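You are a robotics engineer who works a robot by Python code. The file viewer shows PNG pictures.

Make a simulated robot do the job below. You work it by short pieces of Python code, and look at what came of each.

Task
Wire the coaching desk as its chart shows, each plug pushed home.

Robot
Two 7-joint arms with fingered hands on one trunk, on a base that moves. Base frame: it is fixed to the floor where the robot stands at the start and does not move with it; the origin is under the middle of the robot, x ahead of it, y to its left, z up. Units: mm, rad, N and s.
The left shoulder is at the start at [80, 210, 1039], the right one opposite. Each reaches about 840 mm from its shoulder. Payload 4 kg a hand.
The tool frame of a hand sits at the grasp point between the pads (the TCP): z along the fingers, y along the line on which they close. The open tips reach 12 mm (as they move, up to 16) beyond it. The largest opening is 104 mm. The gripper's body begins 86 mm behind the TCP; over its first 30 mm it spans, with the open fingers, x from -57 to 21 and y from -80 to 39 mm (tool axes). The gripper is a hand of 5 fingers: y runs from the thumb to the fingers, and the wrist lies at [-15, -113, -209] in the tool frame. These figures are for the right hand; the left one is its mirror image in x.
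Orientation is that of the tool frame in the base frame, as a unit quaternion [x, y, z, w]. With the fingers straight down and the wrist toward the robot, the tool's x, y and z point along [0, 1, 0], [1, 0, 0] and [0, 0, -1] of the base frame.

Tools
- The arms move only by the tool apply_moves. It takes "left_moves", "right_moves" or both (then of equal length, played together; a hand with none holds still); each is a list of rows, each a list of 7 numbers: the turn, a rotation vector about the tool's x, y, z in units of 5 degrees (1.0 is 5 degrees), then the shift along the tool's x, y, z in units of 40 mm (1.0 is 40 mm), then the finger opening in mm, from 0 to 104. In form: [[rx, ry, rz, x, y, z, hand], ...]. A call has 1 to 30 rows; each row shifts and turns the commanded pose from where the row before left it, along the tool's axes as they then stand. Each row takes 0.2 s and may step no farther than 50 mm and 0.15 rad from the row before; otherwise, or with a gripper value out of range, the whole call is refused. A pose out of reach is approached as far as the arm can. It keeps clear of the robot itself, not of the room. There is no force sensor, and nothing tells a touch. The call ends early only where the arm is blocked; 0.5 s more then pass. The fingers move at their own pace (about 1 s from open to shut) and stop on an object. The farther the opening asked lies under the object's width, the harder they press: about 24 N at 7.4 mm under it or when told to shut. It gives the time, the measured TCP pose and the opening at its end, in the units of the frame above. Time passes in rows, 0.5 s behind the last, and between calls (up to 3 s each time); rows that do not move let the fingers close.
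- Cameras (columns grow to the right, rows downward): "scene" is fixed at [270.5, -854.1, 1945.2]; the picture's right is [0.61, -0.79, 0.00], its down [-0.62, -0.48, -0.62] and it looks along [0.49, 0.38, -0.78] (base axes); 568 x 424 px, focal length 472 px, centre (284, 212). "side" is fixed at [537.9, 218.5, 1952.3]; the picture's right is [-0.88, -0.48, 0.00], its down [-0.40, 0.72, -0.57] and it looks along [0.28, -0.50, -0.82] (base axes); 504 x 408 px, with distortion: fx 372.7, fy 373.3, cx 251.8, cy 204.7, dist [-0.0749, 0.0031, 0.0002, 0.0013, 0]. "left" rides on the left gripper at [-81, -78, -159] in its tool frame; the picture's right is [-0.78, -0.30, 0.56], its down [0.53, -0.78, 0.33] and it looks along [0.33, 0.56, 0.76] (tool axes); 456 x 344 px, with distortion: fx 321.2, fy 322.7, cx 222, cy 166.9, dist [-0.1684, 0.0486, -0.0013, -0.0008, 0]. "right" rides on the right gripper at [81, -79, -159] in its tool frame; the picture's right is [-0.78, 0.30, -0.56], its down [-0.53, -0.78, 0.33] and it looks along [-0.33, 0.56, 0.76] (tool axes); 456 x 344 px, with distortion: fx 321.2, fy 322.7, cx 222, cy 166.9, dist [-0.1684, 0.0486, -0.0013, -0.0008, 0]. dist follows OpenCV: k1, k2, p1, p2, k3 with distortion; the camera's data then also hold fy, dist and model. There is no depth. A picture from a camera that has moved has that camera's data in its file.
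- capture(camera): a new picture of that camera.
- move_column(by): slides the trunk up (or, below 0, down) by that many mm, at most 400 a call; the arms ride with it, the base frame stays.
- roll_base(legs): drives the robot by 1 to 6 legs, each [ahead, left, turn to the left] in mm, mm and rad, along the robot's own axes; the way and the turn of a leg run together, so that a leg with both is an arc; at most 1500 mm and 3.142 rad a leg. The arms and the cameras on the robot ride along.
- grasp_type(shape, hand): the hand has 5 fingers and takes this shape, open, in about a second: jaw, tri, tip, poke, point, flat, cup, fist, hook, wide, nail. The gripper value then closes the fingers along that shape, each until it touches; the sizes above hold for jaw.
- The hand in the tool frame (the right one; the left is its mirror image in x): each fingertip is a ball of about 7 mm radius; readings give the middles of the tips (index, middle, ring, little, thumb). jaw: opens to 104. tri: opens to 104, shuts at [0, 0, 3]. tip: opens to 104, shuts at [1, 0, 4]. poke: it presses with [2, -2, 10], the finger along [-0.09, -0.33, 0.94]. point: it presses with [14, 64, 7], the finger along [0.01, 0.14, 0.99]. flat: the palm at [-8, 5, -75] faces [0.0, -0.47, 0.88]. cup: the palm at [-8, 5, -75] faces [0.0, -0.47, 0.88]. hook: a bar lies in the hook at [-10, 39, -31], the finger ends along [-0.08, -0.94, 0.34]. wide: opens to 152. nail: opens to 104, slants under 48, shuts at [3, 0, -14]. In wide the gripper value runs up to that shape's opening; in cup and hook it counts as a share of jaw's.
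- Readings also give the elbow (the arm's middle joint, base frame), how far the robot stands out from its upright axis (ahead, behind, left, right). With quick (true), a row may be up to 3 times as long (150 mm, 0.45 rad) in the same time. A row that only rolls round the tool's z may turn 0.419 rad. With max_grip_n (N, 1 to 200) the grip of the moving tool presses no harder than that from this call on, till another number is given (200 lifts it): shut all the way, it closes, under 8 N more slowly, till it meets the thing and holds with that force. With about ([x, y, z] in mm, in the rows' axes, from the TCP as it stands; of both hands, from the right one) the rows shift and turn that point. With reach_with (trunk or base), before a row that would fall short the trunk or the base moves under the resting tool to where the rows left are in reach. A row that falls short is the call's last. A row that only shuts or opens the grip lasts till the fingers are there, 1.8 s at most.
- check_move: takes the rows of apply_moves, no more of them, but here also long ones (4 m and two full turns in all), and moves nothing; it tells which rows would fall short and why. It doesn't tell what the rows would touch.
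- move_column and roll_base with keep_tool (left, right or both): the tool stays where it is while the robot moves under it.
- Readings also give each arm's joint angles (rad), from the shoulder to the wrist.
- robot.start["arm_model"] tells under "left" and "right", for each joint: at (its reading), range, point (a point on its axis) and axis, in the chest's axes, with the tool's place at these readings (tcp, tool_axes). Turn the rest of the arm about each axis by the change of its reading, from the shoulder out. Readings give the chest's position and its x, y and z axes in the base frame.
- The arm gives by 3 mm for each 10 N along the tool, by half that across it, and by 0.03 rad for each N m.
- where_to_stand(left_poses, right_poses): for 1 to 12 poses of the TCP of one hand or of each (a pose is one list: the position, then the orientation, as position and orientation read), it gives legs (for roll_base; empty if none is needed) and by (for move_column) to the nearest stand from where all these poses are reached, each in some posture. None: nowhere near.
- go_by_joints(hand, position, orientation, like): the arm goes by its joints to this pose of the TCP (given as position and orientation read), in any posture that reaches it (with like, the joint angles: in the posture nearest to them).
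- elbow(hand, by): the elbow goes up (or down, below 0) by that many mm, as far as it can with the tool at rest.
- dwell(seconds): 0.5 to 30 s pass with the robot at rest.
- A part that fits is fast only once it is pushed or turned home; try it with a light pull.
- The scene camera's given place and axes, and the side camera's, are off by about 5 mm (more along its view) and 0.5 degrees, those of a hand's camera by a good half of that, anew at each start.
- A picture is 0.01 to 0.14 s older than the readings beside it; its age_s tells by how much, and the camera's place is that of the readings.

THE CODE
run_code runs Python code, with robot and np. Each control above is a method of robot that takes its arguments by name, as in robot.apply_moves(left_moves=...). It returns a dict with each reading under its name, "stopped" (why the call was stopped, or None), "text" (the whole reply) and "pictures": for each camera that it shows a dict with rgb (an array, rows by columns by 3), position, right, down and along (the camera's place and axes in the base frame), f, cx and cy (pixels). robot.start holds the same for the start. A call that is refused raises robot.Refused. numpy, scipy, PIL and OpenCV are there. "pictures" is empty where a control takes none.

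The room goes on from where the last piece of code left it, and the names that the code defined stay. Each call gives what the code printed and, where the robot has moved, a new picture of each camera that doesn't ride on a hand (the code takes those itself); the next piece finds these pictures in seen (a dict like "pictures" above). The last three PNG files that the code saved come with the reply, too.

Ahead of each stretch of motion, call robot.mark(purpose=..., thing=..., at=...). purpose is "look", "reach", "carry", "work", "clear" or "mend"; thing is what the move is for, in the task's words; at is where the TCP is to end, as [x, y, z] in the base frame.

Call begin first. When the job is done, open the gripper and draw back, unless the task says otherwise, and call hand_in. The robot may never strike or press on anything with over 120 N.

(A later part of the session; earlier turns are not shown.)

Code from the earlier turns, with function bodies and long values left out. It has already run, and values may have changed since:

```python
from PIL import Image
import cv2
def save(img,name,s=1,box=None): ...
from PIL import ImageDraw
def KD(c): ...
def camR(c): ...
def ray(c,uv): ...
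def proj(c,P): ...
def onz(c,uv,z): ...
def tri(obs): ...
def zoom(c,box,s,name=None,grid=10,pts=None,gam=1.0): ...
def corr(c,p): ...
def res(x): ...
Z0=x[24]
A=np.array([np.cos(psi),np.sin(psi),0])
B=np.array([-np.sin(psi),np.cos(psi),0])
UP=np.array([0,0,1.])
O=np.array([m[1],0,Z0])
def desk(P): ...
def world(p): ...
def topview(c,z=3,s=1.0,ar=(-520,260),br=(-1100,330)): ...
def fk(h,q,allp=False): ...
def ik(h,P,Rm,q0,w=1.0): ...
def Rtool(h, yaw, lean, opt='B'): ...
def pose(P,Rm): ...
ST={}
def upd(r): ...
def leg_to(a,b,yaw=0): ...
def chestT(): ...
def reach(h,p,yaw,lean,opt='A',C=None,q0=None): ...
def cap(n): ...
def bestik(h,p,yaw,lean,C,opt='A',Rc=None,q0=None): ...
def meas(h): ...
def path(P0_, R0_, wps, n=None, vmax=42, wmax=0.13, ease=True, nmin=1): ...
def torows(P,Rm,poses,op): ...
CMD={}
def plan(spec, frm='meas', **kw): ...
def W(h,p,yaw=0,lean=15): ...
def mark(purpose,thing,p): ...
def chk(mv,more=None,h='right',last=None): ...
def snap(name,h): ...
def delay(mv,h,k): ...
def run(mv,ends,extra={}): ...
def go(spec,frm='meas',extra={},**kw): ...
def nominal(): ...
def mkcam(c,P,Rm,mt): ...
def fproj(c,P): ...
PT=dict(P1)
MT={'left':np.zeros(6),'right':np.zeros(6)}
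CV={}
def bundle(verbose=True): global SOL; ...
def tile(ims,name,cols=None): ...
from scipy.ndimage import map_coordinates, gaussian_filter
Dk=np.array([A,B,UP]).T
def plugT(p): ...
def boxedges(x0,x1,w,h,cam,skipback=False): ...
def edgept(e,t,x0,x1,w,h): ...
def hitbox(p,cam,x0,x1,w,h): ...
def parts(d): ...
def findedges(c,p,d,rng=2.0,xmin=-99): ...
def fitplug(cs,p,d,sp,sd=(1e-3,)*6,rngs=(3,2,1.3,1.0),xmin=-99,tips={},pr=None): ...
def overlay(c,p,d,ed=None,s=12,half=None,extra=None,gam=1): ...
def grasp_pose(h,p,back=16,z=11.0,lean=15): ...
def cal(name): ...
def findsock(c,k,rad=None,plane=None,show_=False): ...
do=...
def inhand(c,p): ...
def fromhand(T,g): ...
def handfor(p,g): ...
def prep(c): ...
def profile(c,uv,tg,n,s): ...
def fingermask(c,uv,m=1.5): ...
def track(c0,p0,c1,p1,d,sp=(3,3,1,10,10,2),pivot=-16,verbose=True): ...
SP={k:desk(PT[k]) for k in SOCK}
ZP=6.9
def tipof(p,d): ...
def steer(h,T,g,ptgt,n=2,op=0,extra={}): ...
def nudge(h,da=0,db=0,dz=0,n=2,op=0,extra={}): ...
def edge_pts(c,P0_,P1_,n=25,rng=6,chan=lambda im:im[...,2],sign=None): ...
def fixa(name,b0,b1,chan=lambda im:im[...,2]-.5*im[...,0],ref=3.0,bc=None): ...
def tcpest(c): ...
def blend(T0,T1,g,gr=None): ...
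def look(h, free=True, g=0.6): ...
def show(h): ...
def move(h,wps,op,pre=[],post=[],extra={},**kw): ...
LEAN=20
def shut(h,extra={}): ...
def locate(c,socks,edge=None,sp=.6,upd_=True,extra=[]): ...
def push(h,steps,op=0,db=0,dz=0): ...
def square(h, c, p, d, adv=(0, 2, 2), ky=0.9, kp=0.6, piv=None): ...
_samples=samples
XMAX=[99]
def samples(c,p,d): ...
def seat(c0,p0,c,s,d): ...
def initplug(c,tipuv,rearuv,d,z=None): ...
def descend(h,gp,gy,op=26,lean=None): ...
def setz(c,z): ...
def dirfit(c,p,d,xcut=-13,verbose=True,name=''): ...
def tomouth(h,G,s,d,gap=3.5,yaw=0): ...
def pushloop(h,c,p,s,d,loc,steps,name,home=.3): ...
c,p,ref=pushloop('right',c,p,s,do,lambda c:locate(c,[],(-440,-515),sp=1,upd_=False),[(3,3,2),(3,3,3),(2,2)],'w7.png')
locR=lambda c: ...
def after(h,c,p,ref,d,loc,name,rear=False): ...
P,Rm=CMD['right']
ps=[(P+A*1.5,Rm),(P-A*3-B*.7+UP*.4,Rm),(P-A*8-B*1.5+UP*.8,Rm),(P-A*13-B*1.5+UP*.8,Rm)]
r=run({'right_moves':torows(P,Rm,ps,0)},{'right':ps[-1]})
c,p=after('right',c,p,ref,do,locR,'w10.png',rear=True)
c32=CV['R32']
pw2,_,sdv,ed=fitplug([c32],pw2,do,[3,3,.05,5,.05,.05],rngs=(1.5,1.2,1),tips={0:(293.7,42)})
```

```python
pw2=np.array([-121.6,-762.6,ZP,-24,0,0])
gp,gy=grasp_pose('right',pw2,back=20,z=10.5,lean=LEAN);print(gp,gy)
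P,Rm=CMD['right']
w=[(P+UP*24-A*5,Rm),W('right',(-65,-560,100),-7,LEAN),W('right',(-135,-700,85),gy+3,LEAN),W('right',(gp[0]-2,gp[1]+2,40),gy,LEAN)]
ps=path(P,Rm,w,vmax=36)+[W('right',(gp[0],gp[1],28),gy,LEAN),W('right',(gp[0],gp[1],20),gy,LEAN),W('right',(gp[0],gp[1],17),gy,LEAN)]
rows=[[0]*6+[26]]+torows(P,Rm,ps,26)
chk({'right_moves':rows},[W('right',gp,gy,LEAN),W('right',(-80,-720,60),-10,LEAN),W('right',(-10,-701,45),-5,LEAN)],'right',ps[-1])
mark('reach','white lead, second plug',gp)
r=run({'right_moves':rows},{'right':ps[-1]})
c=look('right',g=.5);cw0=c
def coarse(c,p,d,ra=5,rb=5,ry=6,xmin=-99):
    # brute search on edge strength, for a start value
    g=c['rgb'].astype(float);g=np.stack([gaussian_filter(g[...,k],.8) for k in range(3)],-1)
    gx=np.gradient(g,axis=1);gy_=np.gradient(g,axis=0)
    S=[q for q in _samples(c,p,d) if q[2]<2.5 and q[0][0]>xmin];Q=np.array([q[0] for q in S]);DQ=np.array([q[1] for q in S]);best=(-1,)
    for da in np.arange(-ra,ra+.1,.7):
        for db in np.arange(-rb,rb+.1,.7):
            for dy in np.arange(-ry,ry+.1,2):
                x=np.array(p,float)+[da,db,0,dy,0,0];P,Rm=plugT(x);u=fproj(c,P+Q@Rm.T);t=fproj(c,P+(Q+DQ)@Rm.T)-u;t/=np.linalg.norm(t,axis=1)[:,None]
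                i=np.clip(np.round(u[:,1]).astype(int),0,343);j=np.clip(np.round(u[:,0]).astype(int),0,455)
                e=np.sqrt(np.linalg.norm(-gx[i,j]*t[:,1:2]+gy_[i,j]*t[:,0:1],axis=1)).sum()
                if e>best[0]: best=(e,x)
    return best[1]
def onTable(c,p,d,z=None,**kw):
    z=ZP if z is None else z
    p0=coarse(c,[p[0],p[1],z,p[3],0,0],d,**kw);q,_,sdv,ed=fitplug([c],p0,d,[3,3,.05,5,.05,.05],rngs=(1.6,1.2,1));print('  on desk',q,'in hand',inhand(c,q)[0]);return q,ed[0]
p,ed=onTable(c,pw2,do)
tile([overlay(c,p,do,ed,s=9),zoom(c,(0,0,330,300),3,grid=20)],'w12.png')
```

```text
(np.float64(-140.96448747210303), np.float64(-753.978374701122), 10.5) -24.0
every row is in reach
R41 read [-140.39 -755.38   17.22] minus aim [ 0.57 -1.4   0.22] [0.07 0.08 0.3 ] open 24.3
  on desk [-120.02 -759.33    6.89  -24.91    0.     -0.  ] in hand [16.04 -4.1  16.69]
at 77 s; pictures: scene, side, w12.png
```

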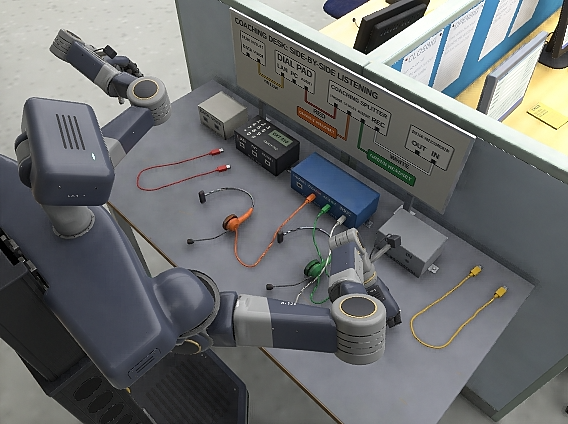

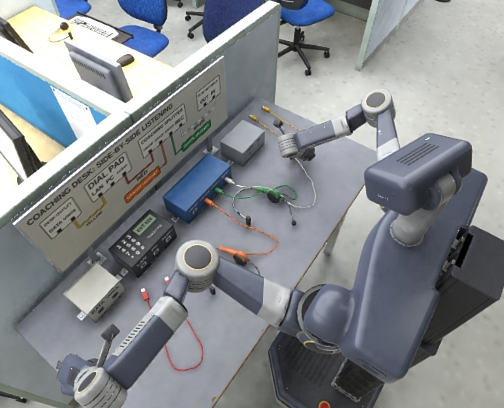

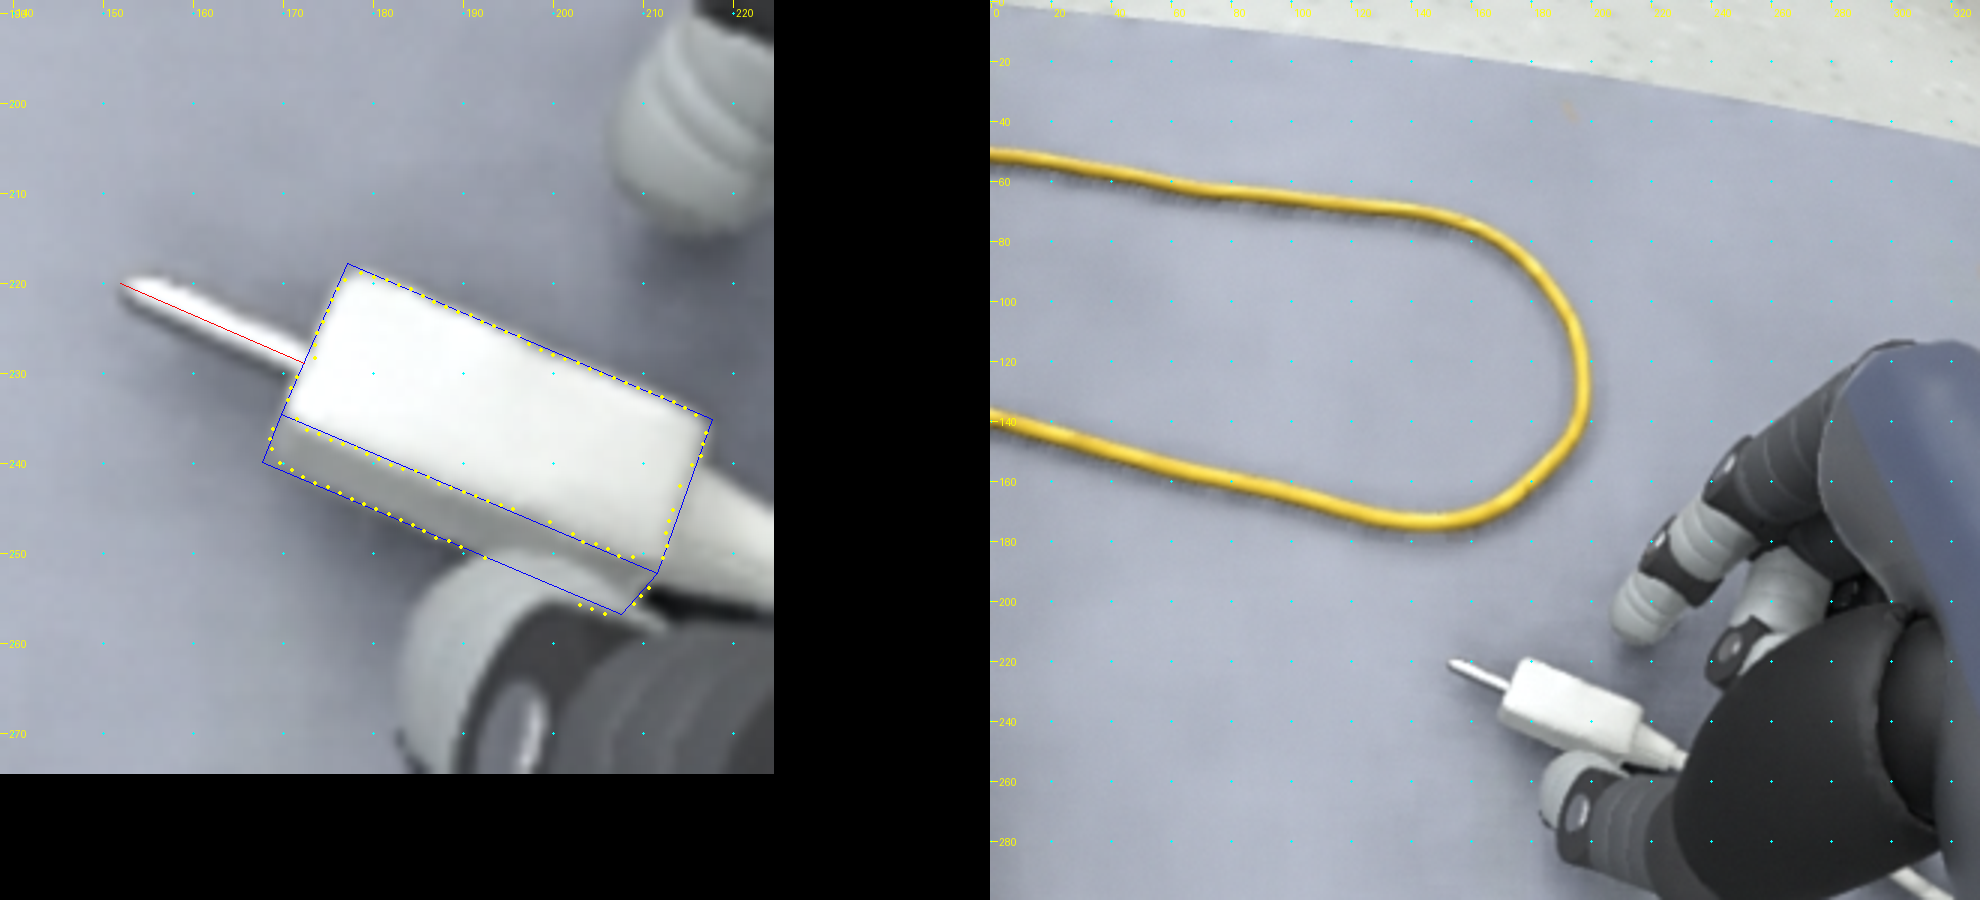

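```python
def settle_and_shut(h,p,back=20,z=10.5,side=0,op=26,lean=None):
    lean=lean or LEAN
    gp,gy=grasp_pose(h,p,back=back,z=z,lean=lean);T=W(h,gp,gy,lean);T=(T[0]+T[1][:,1]*side,T[1]);P,Rm=CMD[h]
    ps=[(T[0]+UP*max(2.5,(desk(P)[2]-z)*.55),T[1]),T,T]
    return run({h+'_moves':torows(P,Rm,ps,[op,op,0])},{h:T})
r=settle_and_shut('right',p,side=1.2)
c=look('right',False);c=setz(c,11.2)
pq,ed=onTable(c,p,do,ra=3,rb=3,ry=4);G=inhand(c,pq);cg1,pg1=c,pq;print(c['tips'][[0,4]])
im0=overlay(c,pq,do,ed,s=9)
s=SP['IN'];tgt=handfor([s[0]-40,s[1],s[2],0,0,0],G);tp=desk(tgt[0]);print(tp)
if 9<ST['right_opening']<18 and abs(G[0][1]+1)<2.5 and 14<G[0][0]<22:
    mark('carry','white lead, second plug',tp)
    P,Rm=CMD['right'];ps=[(P+UP*8,Rm),(P+UP*18,Rm)]
    ps+=path(*ps[-1],[W('right',(-115,-738,48),-16,LEAN),(tgt[0]+UP*1-B*2-A*5,tgt[1])],vmax=25)+[tgt]
    r=run({'right_moves':torows(P,Rm,ps,0)},{'right':tgt})
    c=look('right',g=.4);c=locate(c,['IN','OUT'])
    p,M=track(cg1,pg1,c,fromhand(c['T'],G),do,sp=(3,3,.1,10,1,1));print(tipof(p,do),s)
    tile([im0,overlay(c,p,do,M,s=9)],'w13.png');zoom(c,(0,60,330,344),3,'w14.png',grid=20,pts=fproj(c,np.array([PT[k] for k in('IN','OUT')])))
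else: im0.save('w13.png')
```

```text
R42 read [-140.01 -751.56   11.97] minus aim [-0.26 -0.07  1.47] [-0.17  0.14 -0.23] open 7.9
  on desk [-119.3  -758.94    6.89  -25.11    0.     -0.01] in hand [19.1  -2.13 11.5 ]
[[  1.    9.5   5.4]
 [  0.8 -14.3   2.9]]
[ -60.42 -703.3    45.46]
at 79 s; pictures: scene, side, w13.png
```

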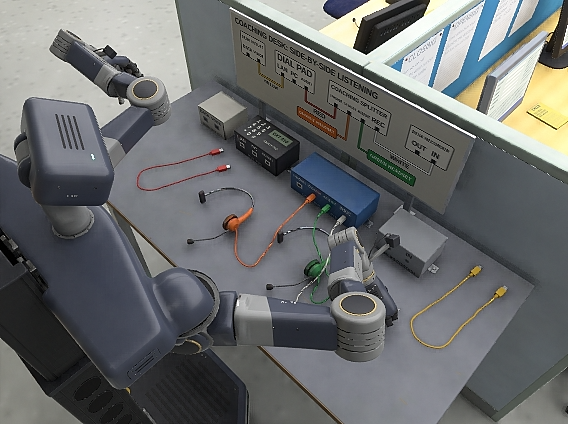

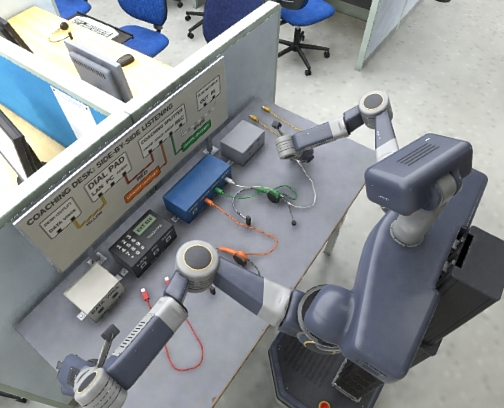

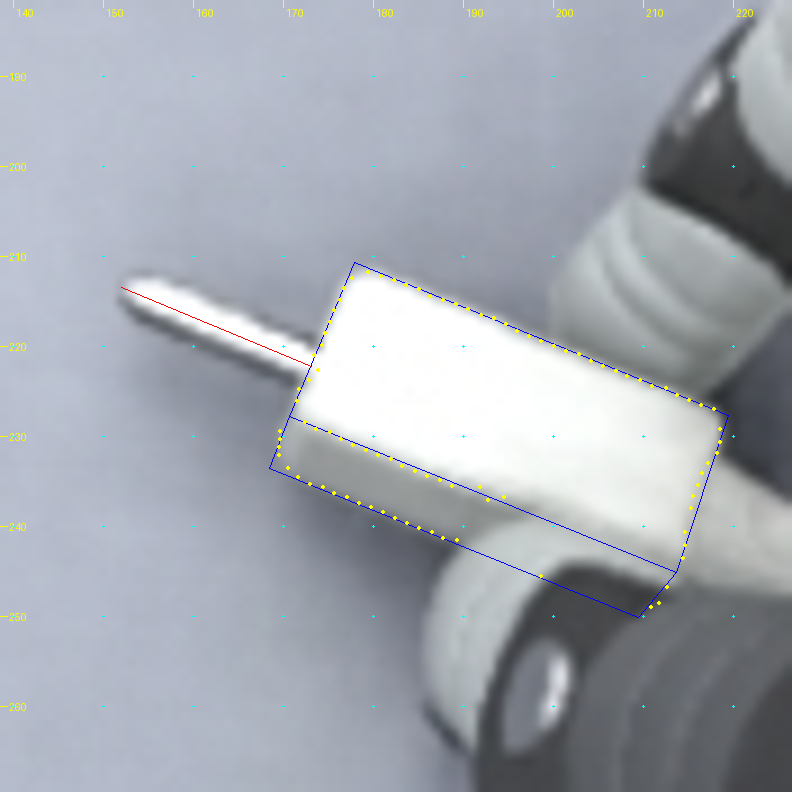

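```python
mark('carry','white lead, second plug',tp)
P,Rm=CMD['right'];ps=[(P+UP*5,Rm),(P+UP*14,Rm)]
ps+=path(*ps[-1],[W('right',(-115,-738,48),-16,LEAN),(tgt[0]+UP*1-B*2-A*5,tgt[1])],vmax=25)+[tgt]
r=run({'right_moves':torows(P,Rm,ps,0)},{'right':tgt})
c=look('right',g=.4);c=locate(c,['IN','OUT']);print(c['tips'][[0,4]])
p,M=track(cg1,pg1,c,fromhand(c['T'],G),do,sp=(3,3,.1,10,1,1));print(tipof(p,do),s)
tile([im0,overlay(c,p,do,M,s=9)],'w13b.png');zoom(c,(0,60,330,344),3,'w14.png',grid=20,pts=fproj(c,np.array([PT[k] for k in('IN','OUT')])))
```

```text
R43 read [ -60.4  -703.15   45.97] minus aim [0.01 0.15 0.52] [-0.32 -0.04  0.06] open 6.6
  locate [ 0.41 -0.26  0.1 ] [ 0.   -0.   -0.01] n 2 0 res [-0.04 -0.01 -0.   -0.05] -> [ -60.   -703.5    45.77]
[[  1.2   9.    3.8]
 [  0.9 -13.    2.6]]
track [ -38.22 -700.3    41.73    2.35    0.98    2.1 ] sd [0.05 0.09 0.2  0.32 0.62 0.5 ] n 70 of 99 rms 0.71 pivot shift [-0.08  0.44  0.  ]
[ -24.23 -699.72   41.97] [   1.46 -701.19   41.15]
at 81 s; pictures: scene, side, w13b.png, w14.png
```

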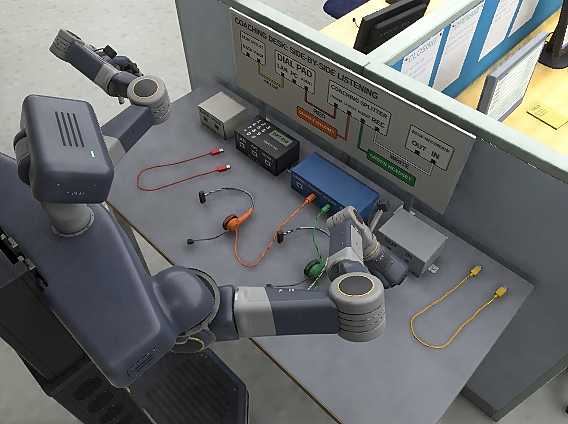

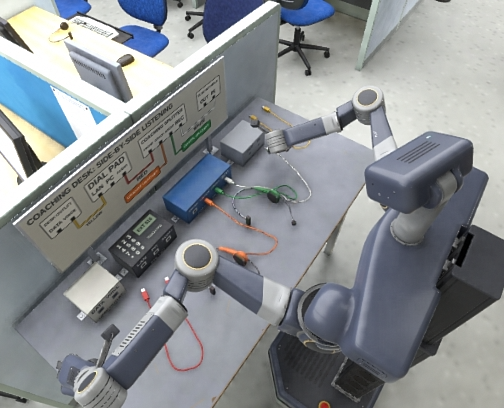

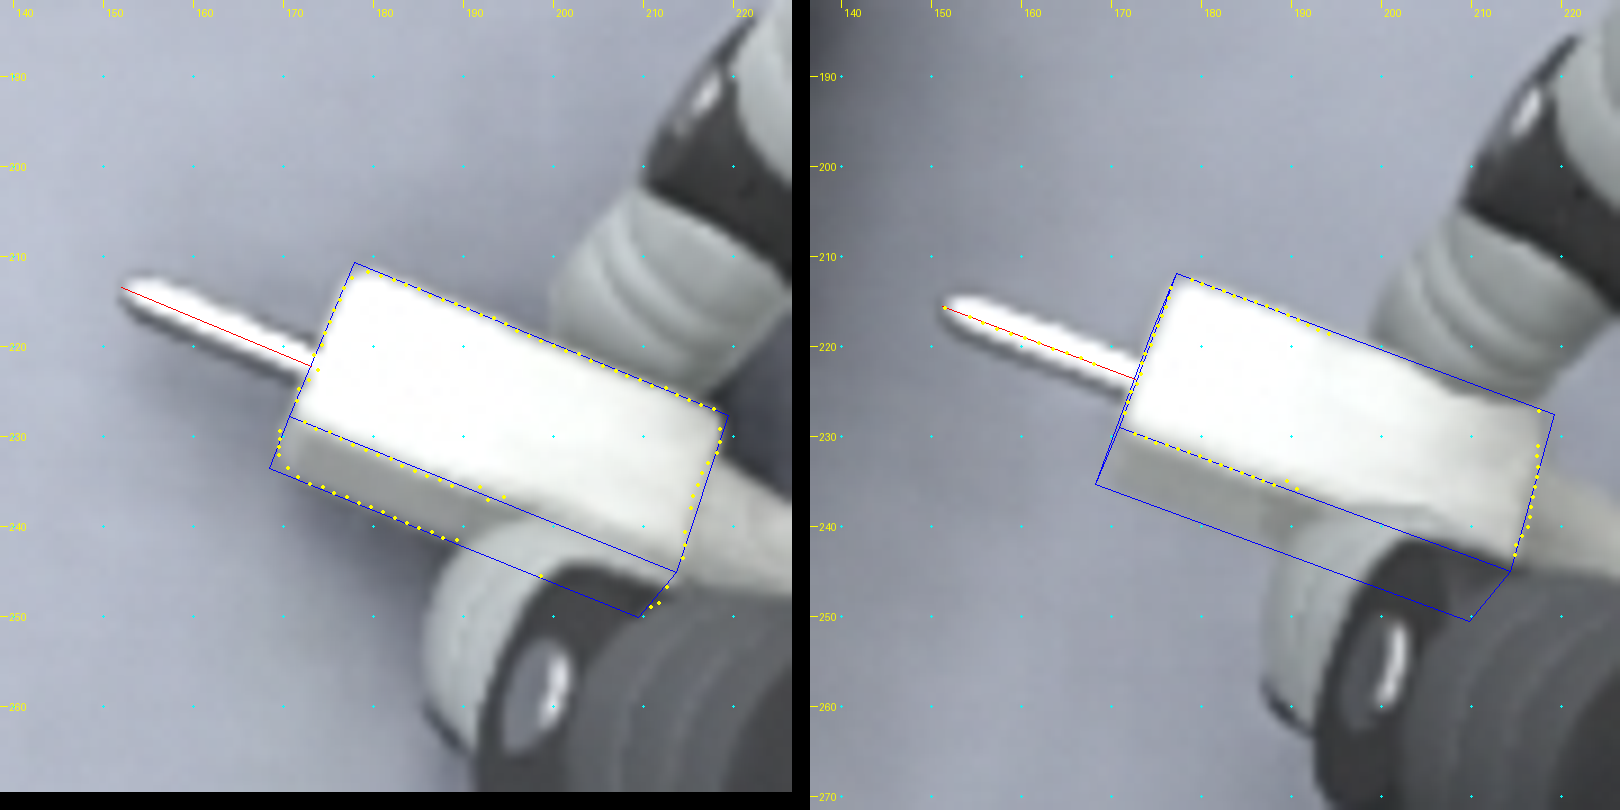

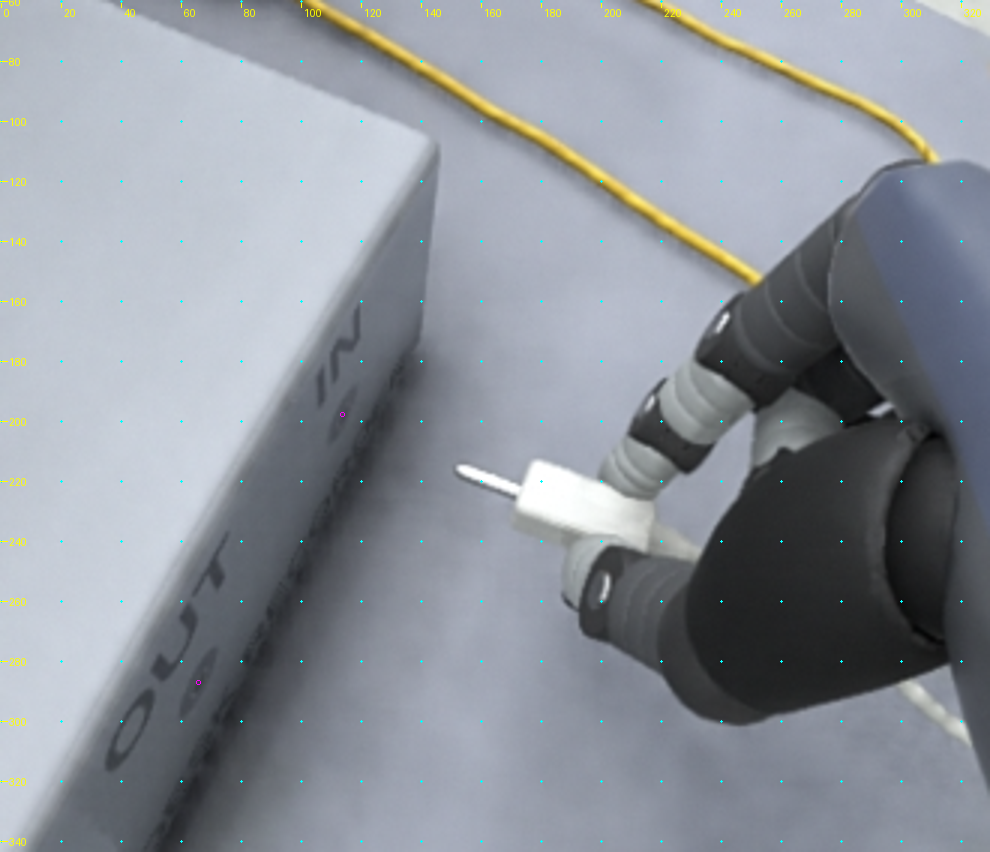

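```python
def edgeA(c,b0,b1,chan,a0=3):
    E=edge_pts(c,world((a0,b0,81)),world((a0,b1,81)),n=16,rng=7,chan=chan)
    aa=np.array([desk(onz(c,e[1],Z0+81))[:2] for e in E]);return np.median(aa[:,0]),np.std(aa[:,0])
def mkloc(b0,b1,chan,ref):
    def loc(c):
        e,sd=edgeA(c,b0,b1,chan,ref);P,Rm=c['T'];k=.85 if sd<.6 else 0
        c2=mkcam(c,P-k*(e-ref)*A,Rm,MT[c['hand']]);CV[c['name']]=c2;print('  edge',round(e-ref,2),round(sd,2));return c2
    return loc
lum=lambda im:im.mean(2)
e,sd=edgeA(c,-650,-730,lum);print(e,sd);locI=mkloc(-650,-730,lum,e)
G=inhand(c,p);cg2,pg2=c,p
tgt,ps=tomouth('right',G,s,do,yaw=-1);mark('carry','white lead, second plug',desk(tgt[0]))
r=run({'right_moves':torows(*CMD['right'],ps,0)},{'right':tgt})
c=look('right',g=.4);c=locI(c);print(findsock(c,'IN'),findsock(c,'OUT'))
p,M=track(cg2,pg2,c,fromhand(c['T'],G),do,sp=(3,3,.1,10,1,1));print(tipof(p,do),s)
def aimline(c,p,d,s):
    P,Rm=plugT(p);return [np.array([P,P+Rm[:,0]*((s[0]-p[0]))])]
tile([zoom(c,(120,170,240,270),8,pts=fproj(c,np.array([PT['IN'],aimline(c,p,do,s)[0][1]])),gam=.7),overlay(c,p,do,M,s=9)],'w15.png')
```

```text
2.249832130860347 0.06529167907957795
R44 read [ -37.98 -701.97   45.97] minus aim [-0.08  0.98  0.33] [-0.1   0.01 -0.06] open 6.6
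  edge 0.26 0.07
(array([145.18, 213.38]), array([0.83, 1.71]), np.float64(0.018089575252471013)) (array([107.36, 310.04]), array([ 0.85, -3.18]), np.float64(0.415224490757077))
track [ -16.25 -700.77   41.48   -1.01    0.63    0.1 ] sd [0.04 0.09 0.16 0.25 0.47 0.47] n 75 of 102 rms 0.44 pivot shift [0.05 0.04 0.02]
[  -2.25 -701.02   41.63] [   1.46 -701.19   41.15]
at 82 s; pictures: scene, side, w15.png
```

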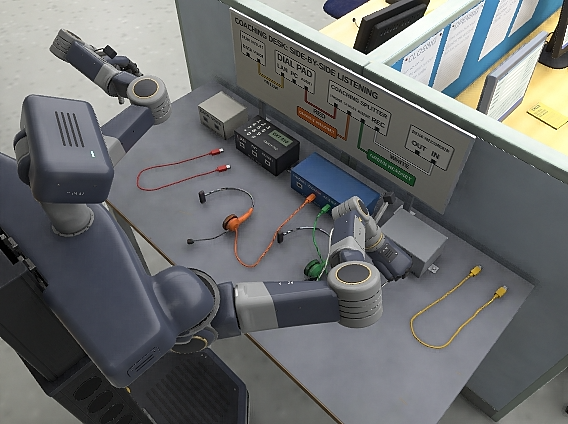

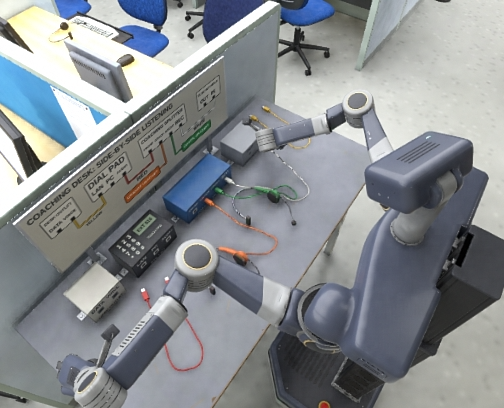

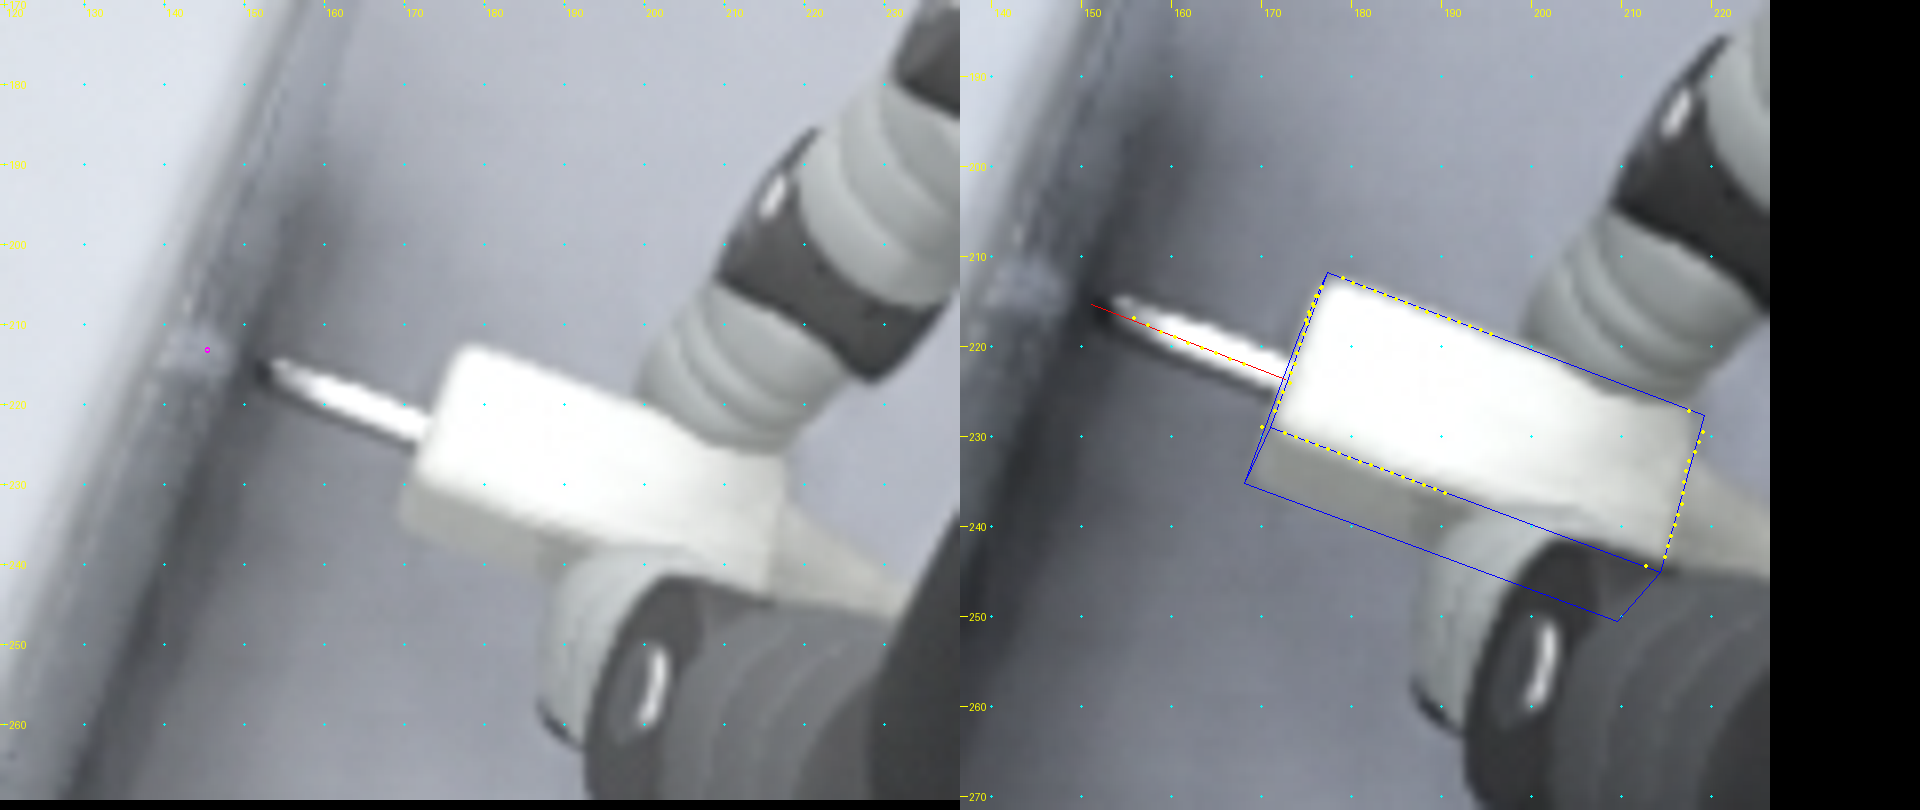

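```python
def drive(h,steps,dbs,dzs):
    P,Rm=CMD[h];ps=[(P+A*x+B*y+UP*z,Rm) for x,y,z in zip(np.cumsum(steps),dbs,dzs)]
    return run({h+'_moves':torows(P,Rm,ps,0)},{h:ps[-1]})
G=inhand(c,p);cg3,pg3=c,p
mark('work','white lead into IN',desk(CMD['right'][0])+[18,0,0])
r=drive('right',[3,3,4],[0,0,0],[-.3,-.4,-.5])
c=look('right',False);c=locI(c)
p,M=track(cg3,pg3,c,fromhand(c['T'],G),do,sp=(3,3,.1,10,1,1));print(tipof(p,do),s);overlay(c,p,do,M,s=8).save('w16.png')
if tipof(p,do)[0]>3.8 and abs(p[3])<3:
    ref=(c,p)
    r=drive('right',[4,4,4,3,2],[.3,.7,1.2,1.6,1.8],[-.2,-.5,-.8,-1,-1])
    c,p=after('right',c,[-3,*p[1:]],ref,do,locI,'w17.png')
```

```text
R45 read [ -32.66 -705.01   45.13] minus aim [-4.72 -2.45 -0.14] [-0.08  0.31 -0.29] open 8.1
  edge -0.36 0.91
track [ -13.25 -702.61   40.32    2.96   -1.01   -0.51] sd [0.04 0.07 0.15 0.28 0.43 0.35] n 89 of 102 rms 0.76 pivot shift [-2.46 -0.46 -0.02]
[   0.74 -701.88   40.08] [   1.46 -701.19   41.15]
at 83 s; pictures: scene, side, w16.png
```

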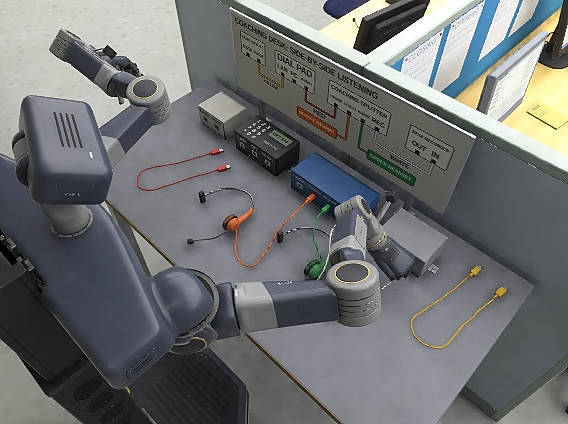

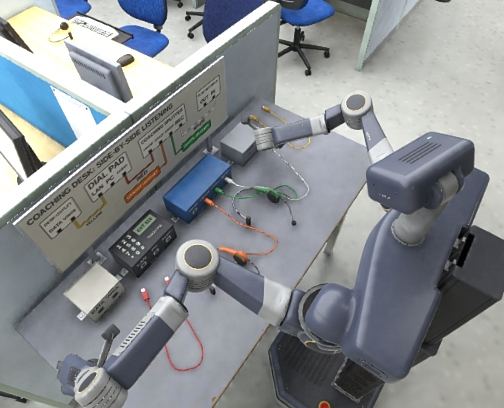

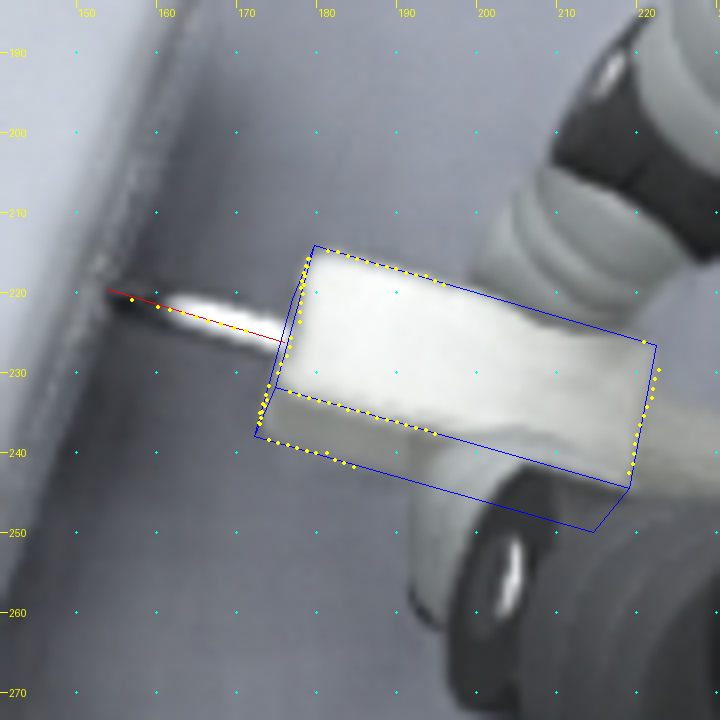

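```python
def faceview(c,b0,b1,z0=5,z1=80,s=9,sz=3,a=1.45,marks=[]):
    bb=np.arange(b0,b1,-1/s);zz=np.arange(z1,z0,-1/sz)
    g=np.stack(np.meshgrid(zz,bb,indexing='ij'),-1).reshape(-1,2)
    uv=fproj(c,O+np.c_[np.full(len(g),a),g[:,1],g[:,0]]@Dk.T).reshape(len(zz),len(bb),2).astype(np.float32)
    im=cv2.remap(c['rgb'],uv[...,0],uv[...,1],cv2.INTER_CUBIC).astype(float);lo,hi=np.percentile(im,[1,97]);im=np.clip((im-lo)/(hi-lo)*255,0,255).astype(np.uint8)
    im=Image.fromarray(im);d=ImageDraw.Draw(im)
    for b,z in marks:
        X,Y=(b0-b)*s,(z1-z)*sz;d.line([(X,Y-40),(X,Y-20)],fill=(255,0,255));d.line([(X,Y+20),(X,Y+40)],fill=(255,0,255));d.line([(X-90,Y),(X-70,Y)],fill=(255,0,255))
    return im
mk=[SP['IN'][1:],SP['OUT'][1:]]
tile([faceview(CV[v],-625,-750,marks=mk) for v in('R29','R20','R43','R44','R45')],'f.png',1)
def enh(c,box,s,lo,hi,pts=None):
    im=np.clip((c['rgb'].astype(float)-lo)/(hi-lo)*255,0,255).astype(np.uint8);return zoom(im,box,s,pts=pts)
tile([enh(CV[v],(110,150,200,330),6,40,130,fproj(CV[v],np.array([PT['IN'],PT['OUT']]))) for v in('R44','R45')],'f2.png')
```

```text
at 83 s; pictures: f.png, f2.png
```

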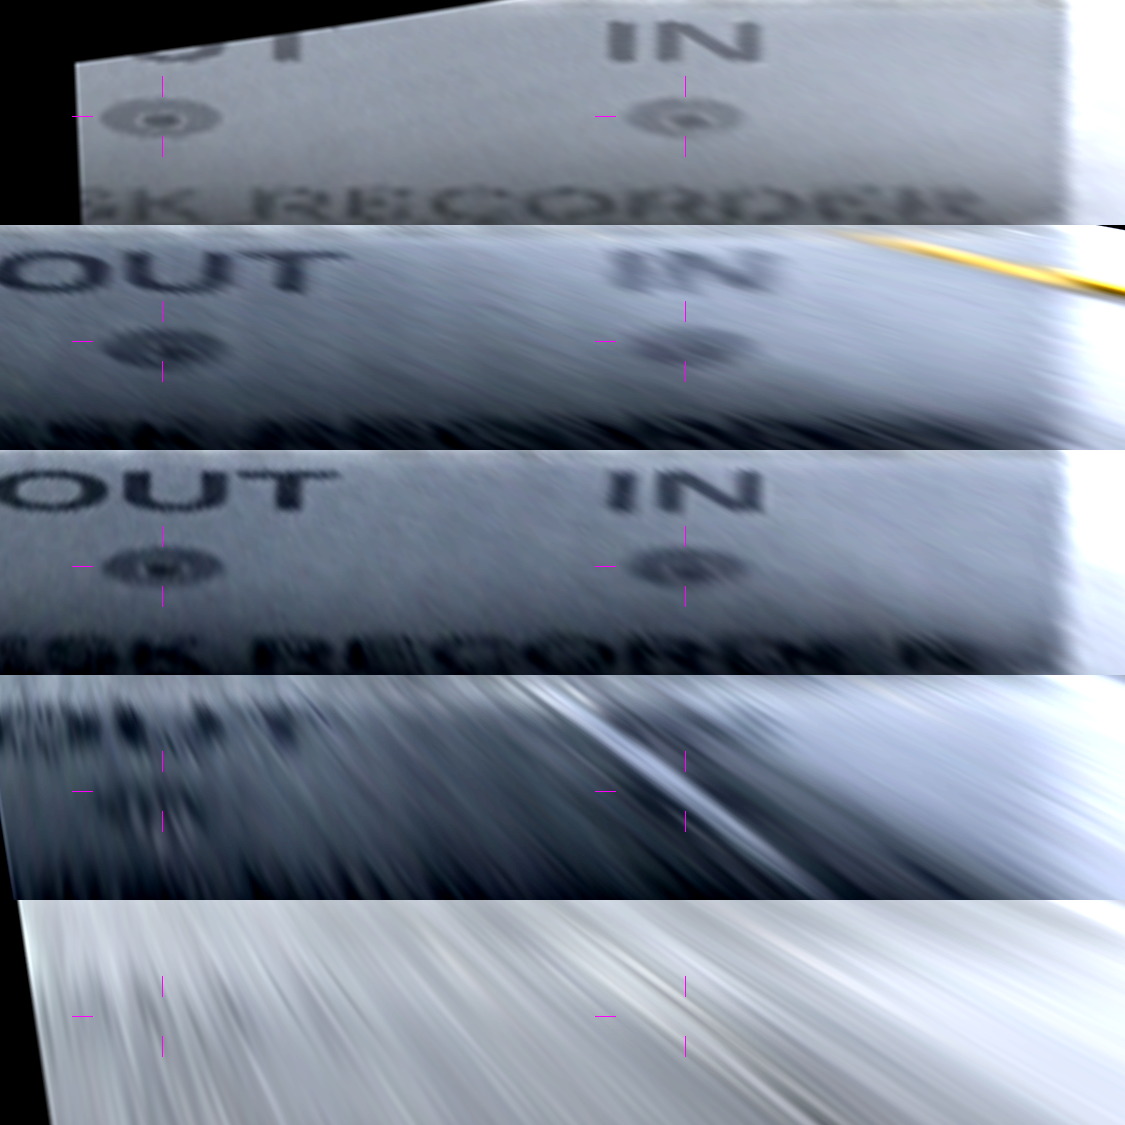

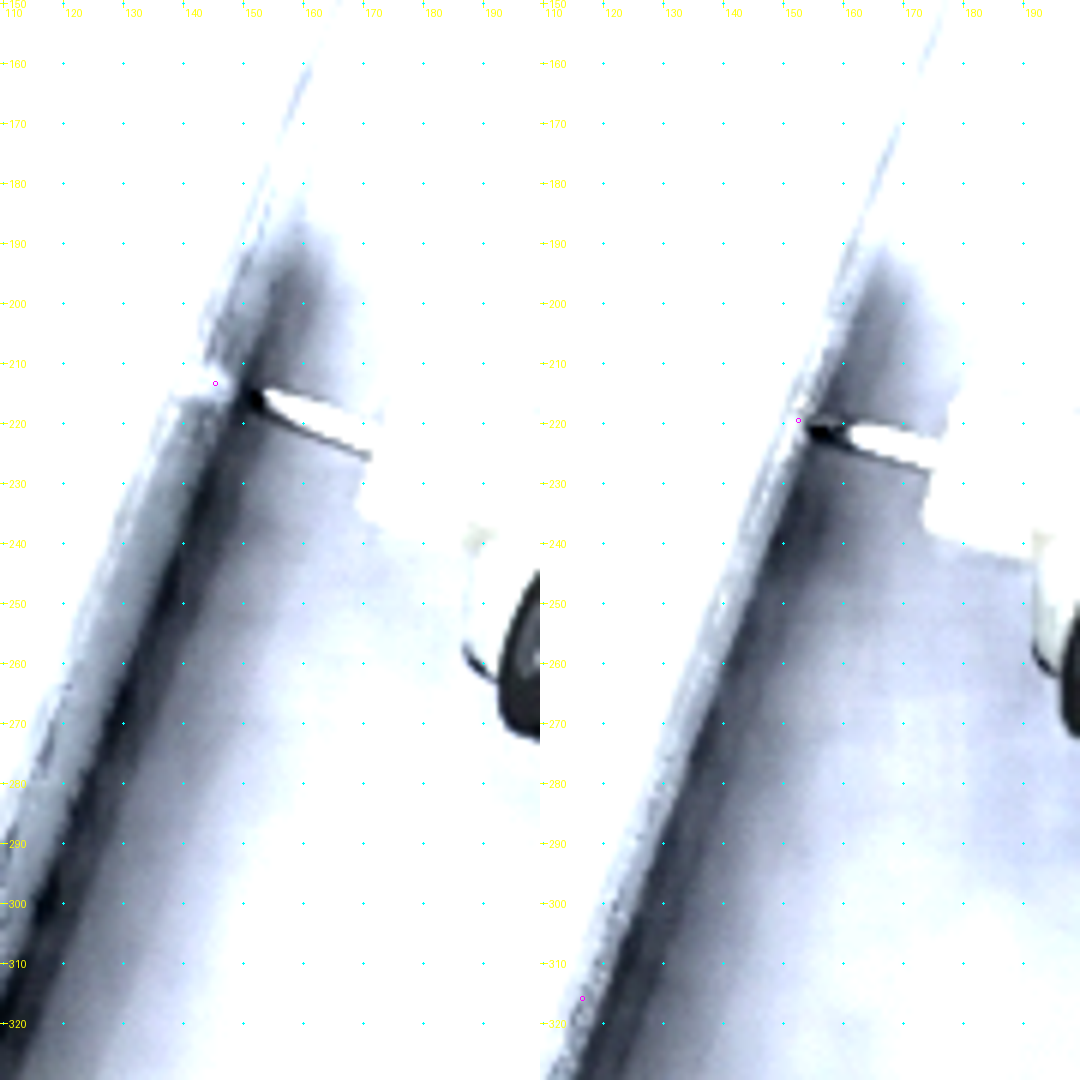

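```python
def edgeB(c,a0,a1,b,chan,rng=6):
    E=edge_pts(c,world((a0,b,81)),world((a1,b,81)),n=16,rng=rng,chan=chan)
    aa=np.array([desk(onz(c,e[1],Z0+81))[:2] for e in E]);return np.median(aa[:,1]),np.std(aa[:,1]),len(aa)
for v in('R43','R44','R45'):
    print(v,edgeB(CV[v],10,60,-746,lum),desk(CV[v]['T'][0]))
for v,pp_ in (('R43',pg2),('R44',pg3)):
    track(cg1,pg1,CV[v],pp_,do,sp=(3,3,3,10,1,1));track(cg1,pg1,CV[v],pp_,do,sp=(3,3,3,10,5,1));dirfit(CV[v],pp_,do)
dirfit(cg1,pg1,do)
tile([zoom(CV[v],(145,205,225,255),12,grid=5,gam=1.5) for v in('R42','R43','R45')],'f3.png',1)
```

```text
R43 (np.float64(-744.84889766077), np.float64(0.06220263750689221), 16) [ -60.   -703.5    45.77]
R44 (np.float64(-743.2231974310374), np.float64(0.09544965765565776), 16) [ -38.16 -702.56   45.77]
R45 (np.float64(-743.6100184448917), np.float64(0.08726424999078101), 16) [ -32.66 -705.01   45.13]
track [ -38.19 -700.13   42.04    2.33    1.38    2.78] sd [0.05 0.18 0.4  0.32 0.59 0.5 ] n 70 of 99 rms 0.63 pivot shift [0.03 0.17 0.2 ]
track [ -38.17 -700.15   42.      2.49    1.71    2.72] sd [0.05 0.18 0.41 0.35 0.71 0.5 ] n 71 of 99 rms 0.67 pivot shift [0.05 0.11 0.06]
 given [2.35 0.98] dirfit [ 3.32 -0.17] [1.58 4.32] [(0, 14), (0, 13), (0, 17), (1, 11), (1, 12)]
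track [ -16.19 -700.76   41.41   -1.06    0.99    0.84] sd [0.07 0.21 0.47 0.38 0.72 0.35] n 81 of 99 rms 0.74 pivot shift [ 0.06  0.02 -0.16]
track [ -16.16 -700.72   41.52   -0.84    1.46    0.8 ] sd [0.1  0.24 0.55 0.49 1.02 0.35] n 81 of 99 rms 0.74 pivot shift [ 0.1   0.   -0.18]
 given [-1.01  0.63] dirfit [0.8  1.16] [2.13 5.04] [(0, 14), (0, 13), (0, 17), (1, 11), (1, 12)]
 given [-25.11   0.  ] dirfit [-25.17  -0.64] [1.39 3.41] [(0, 15), (0, 14), (0, 19), (1, 12), (1, 11)]
at 83 s; pictures: f3.png
```

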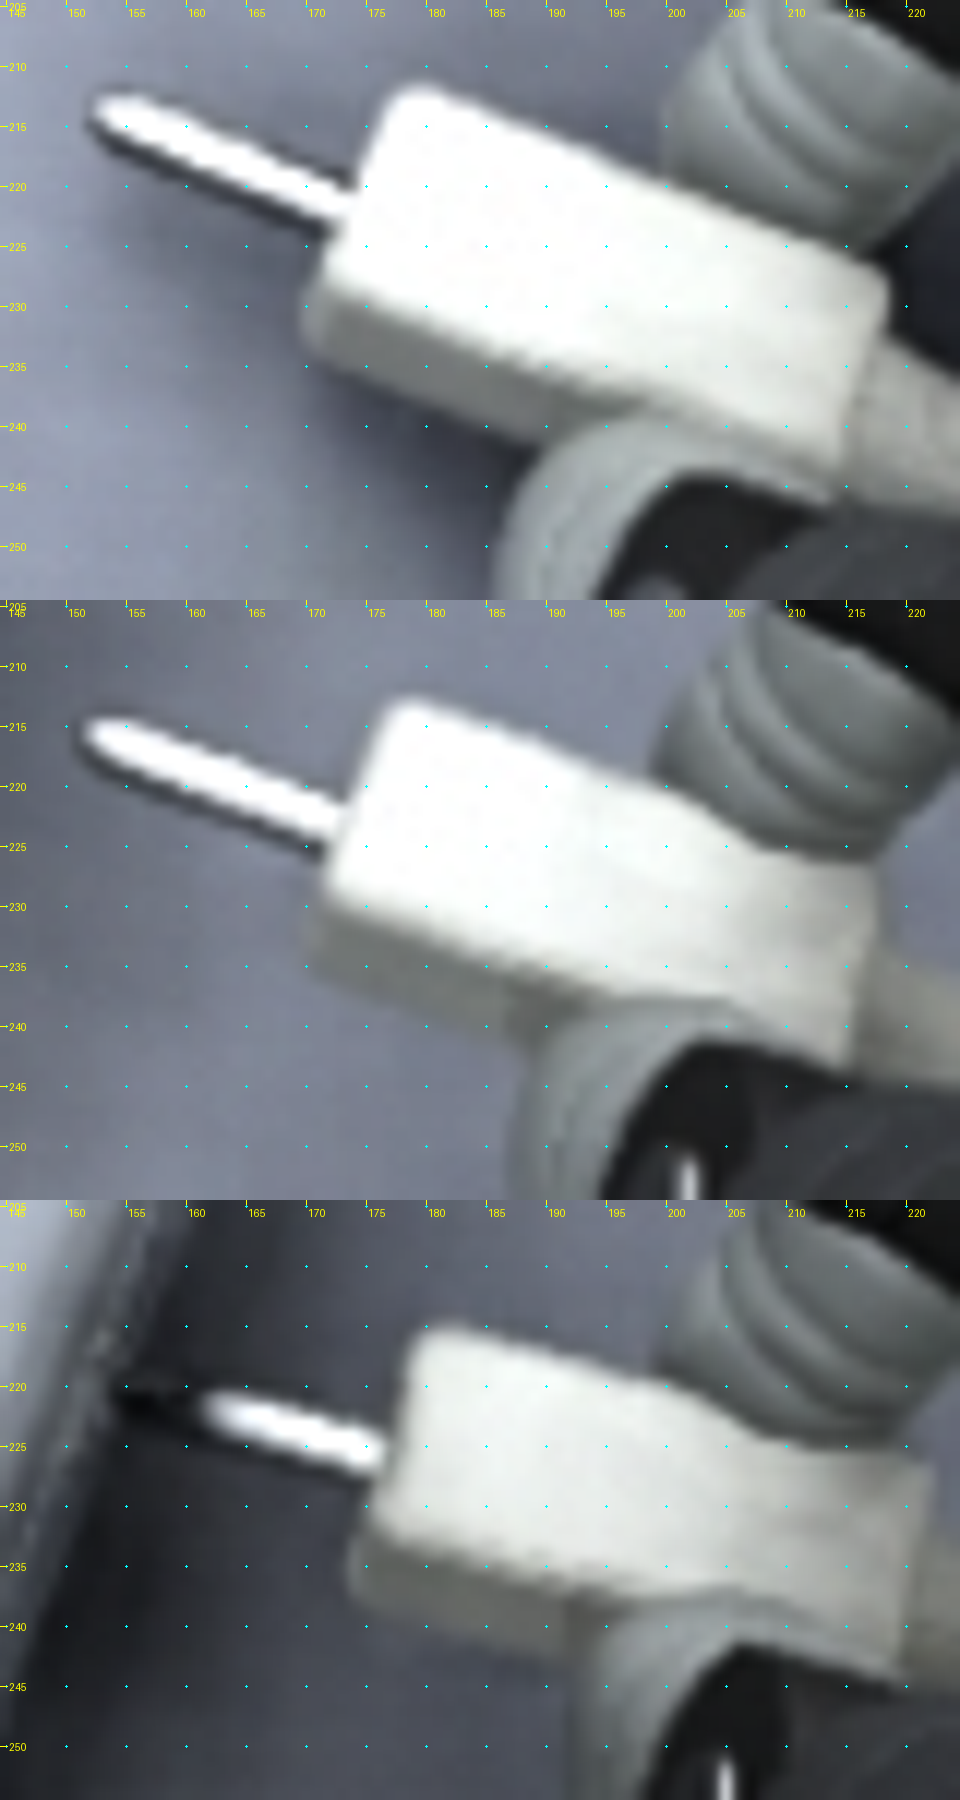

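```python
def mkloc2(ea,eb):
    # ea=(b0,b1,chan,refa) front top edge, eb=(a0,a1,b,chan,refb) side top edge
    def loc(c):
        P,Rm=c['T'];e,sd=edgeA(c,ea[0],ea[1],ea[2],ea[3]);da=-(e-ea[3])*(.9 if sd<.6 else 0);db=0;e2=sd2=0
        if eb:
            e2,sd2,n=edgeB(c,*eb[:4]);db=-(e2-eb[4])*(.85 if sd2<.5 and n>4 else 0)
        c2=mkcam(c,P+da*A+db*B,Rm,MT[c['hand']]);CV[c['name']]=c2;print('  edges: shift',round(da,2),round(db,2),'sd',round(sd,2),round(sd2,2),'->',desk(c2['T'][0]));return c2
    return loc
locI=mkloc2((-640,-685,lum,edgeA(CV['R43'],-640,-685,lum)[0]),(10,60,-746,lum,-744.85))
mark('mend','white lead, second plug',desk(CMD['right'][0])+[-9,1.7,0])
r=drive('right',[-5,-4,0],[0,1.0,1.7],[0,0,0.2])
cr=(c,p);c=look('right',False);c=locI(c)
g=fromhand(c['T'],inhand(CV['R44'],pg3));g[0]-=1
p,M=track(cg2,pg2,c,g,do,sp=(3,3,.1,10,2,1));print(tipof(p,do),s,inhand(c,p)[0])
overlay(c,p,do,M,s=9).save('w18.png')
```

```text
R46 read [ -36.21 -701.17   45.01] minus aim [ 0.72 -0.31 -0.47] [ 0.   -0.11 -0.03] open 8.1
  edges: shift -0.0 -0.0 sd 0.68 1.72 -> [ -36.21 -701.17   45.01]
track [ -14.29 -700.82   41.36   -5.74    2.71    0.26] sd [0.05 0.1  0.18 0.3  0.54 0.52] n 69 of 102 rms 0.79 pivot shift [ 1.1  -0.12  0.05]
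[  -0.38 -702.22   42.02] [   1.46 -701.19   41.15] [19.47 -1.82 10.56]
at 84 s; pictures: scene, side, w18.png
```

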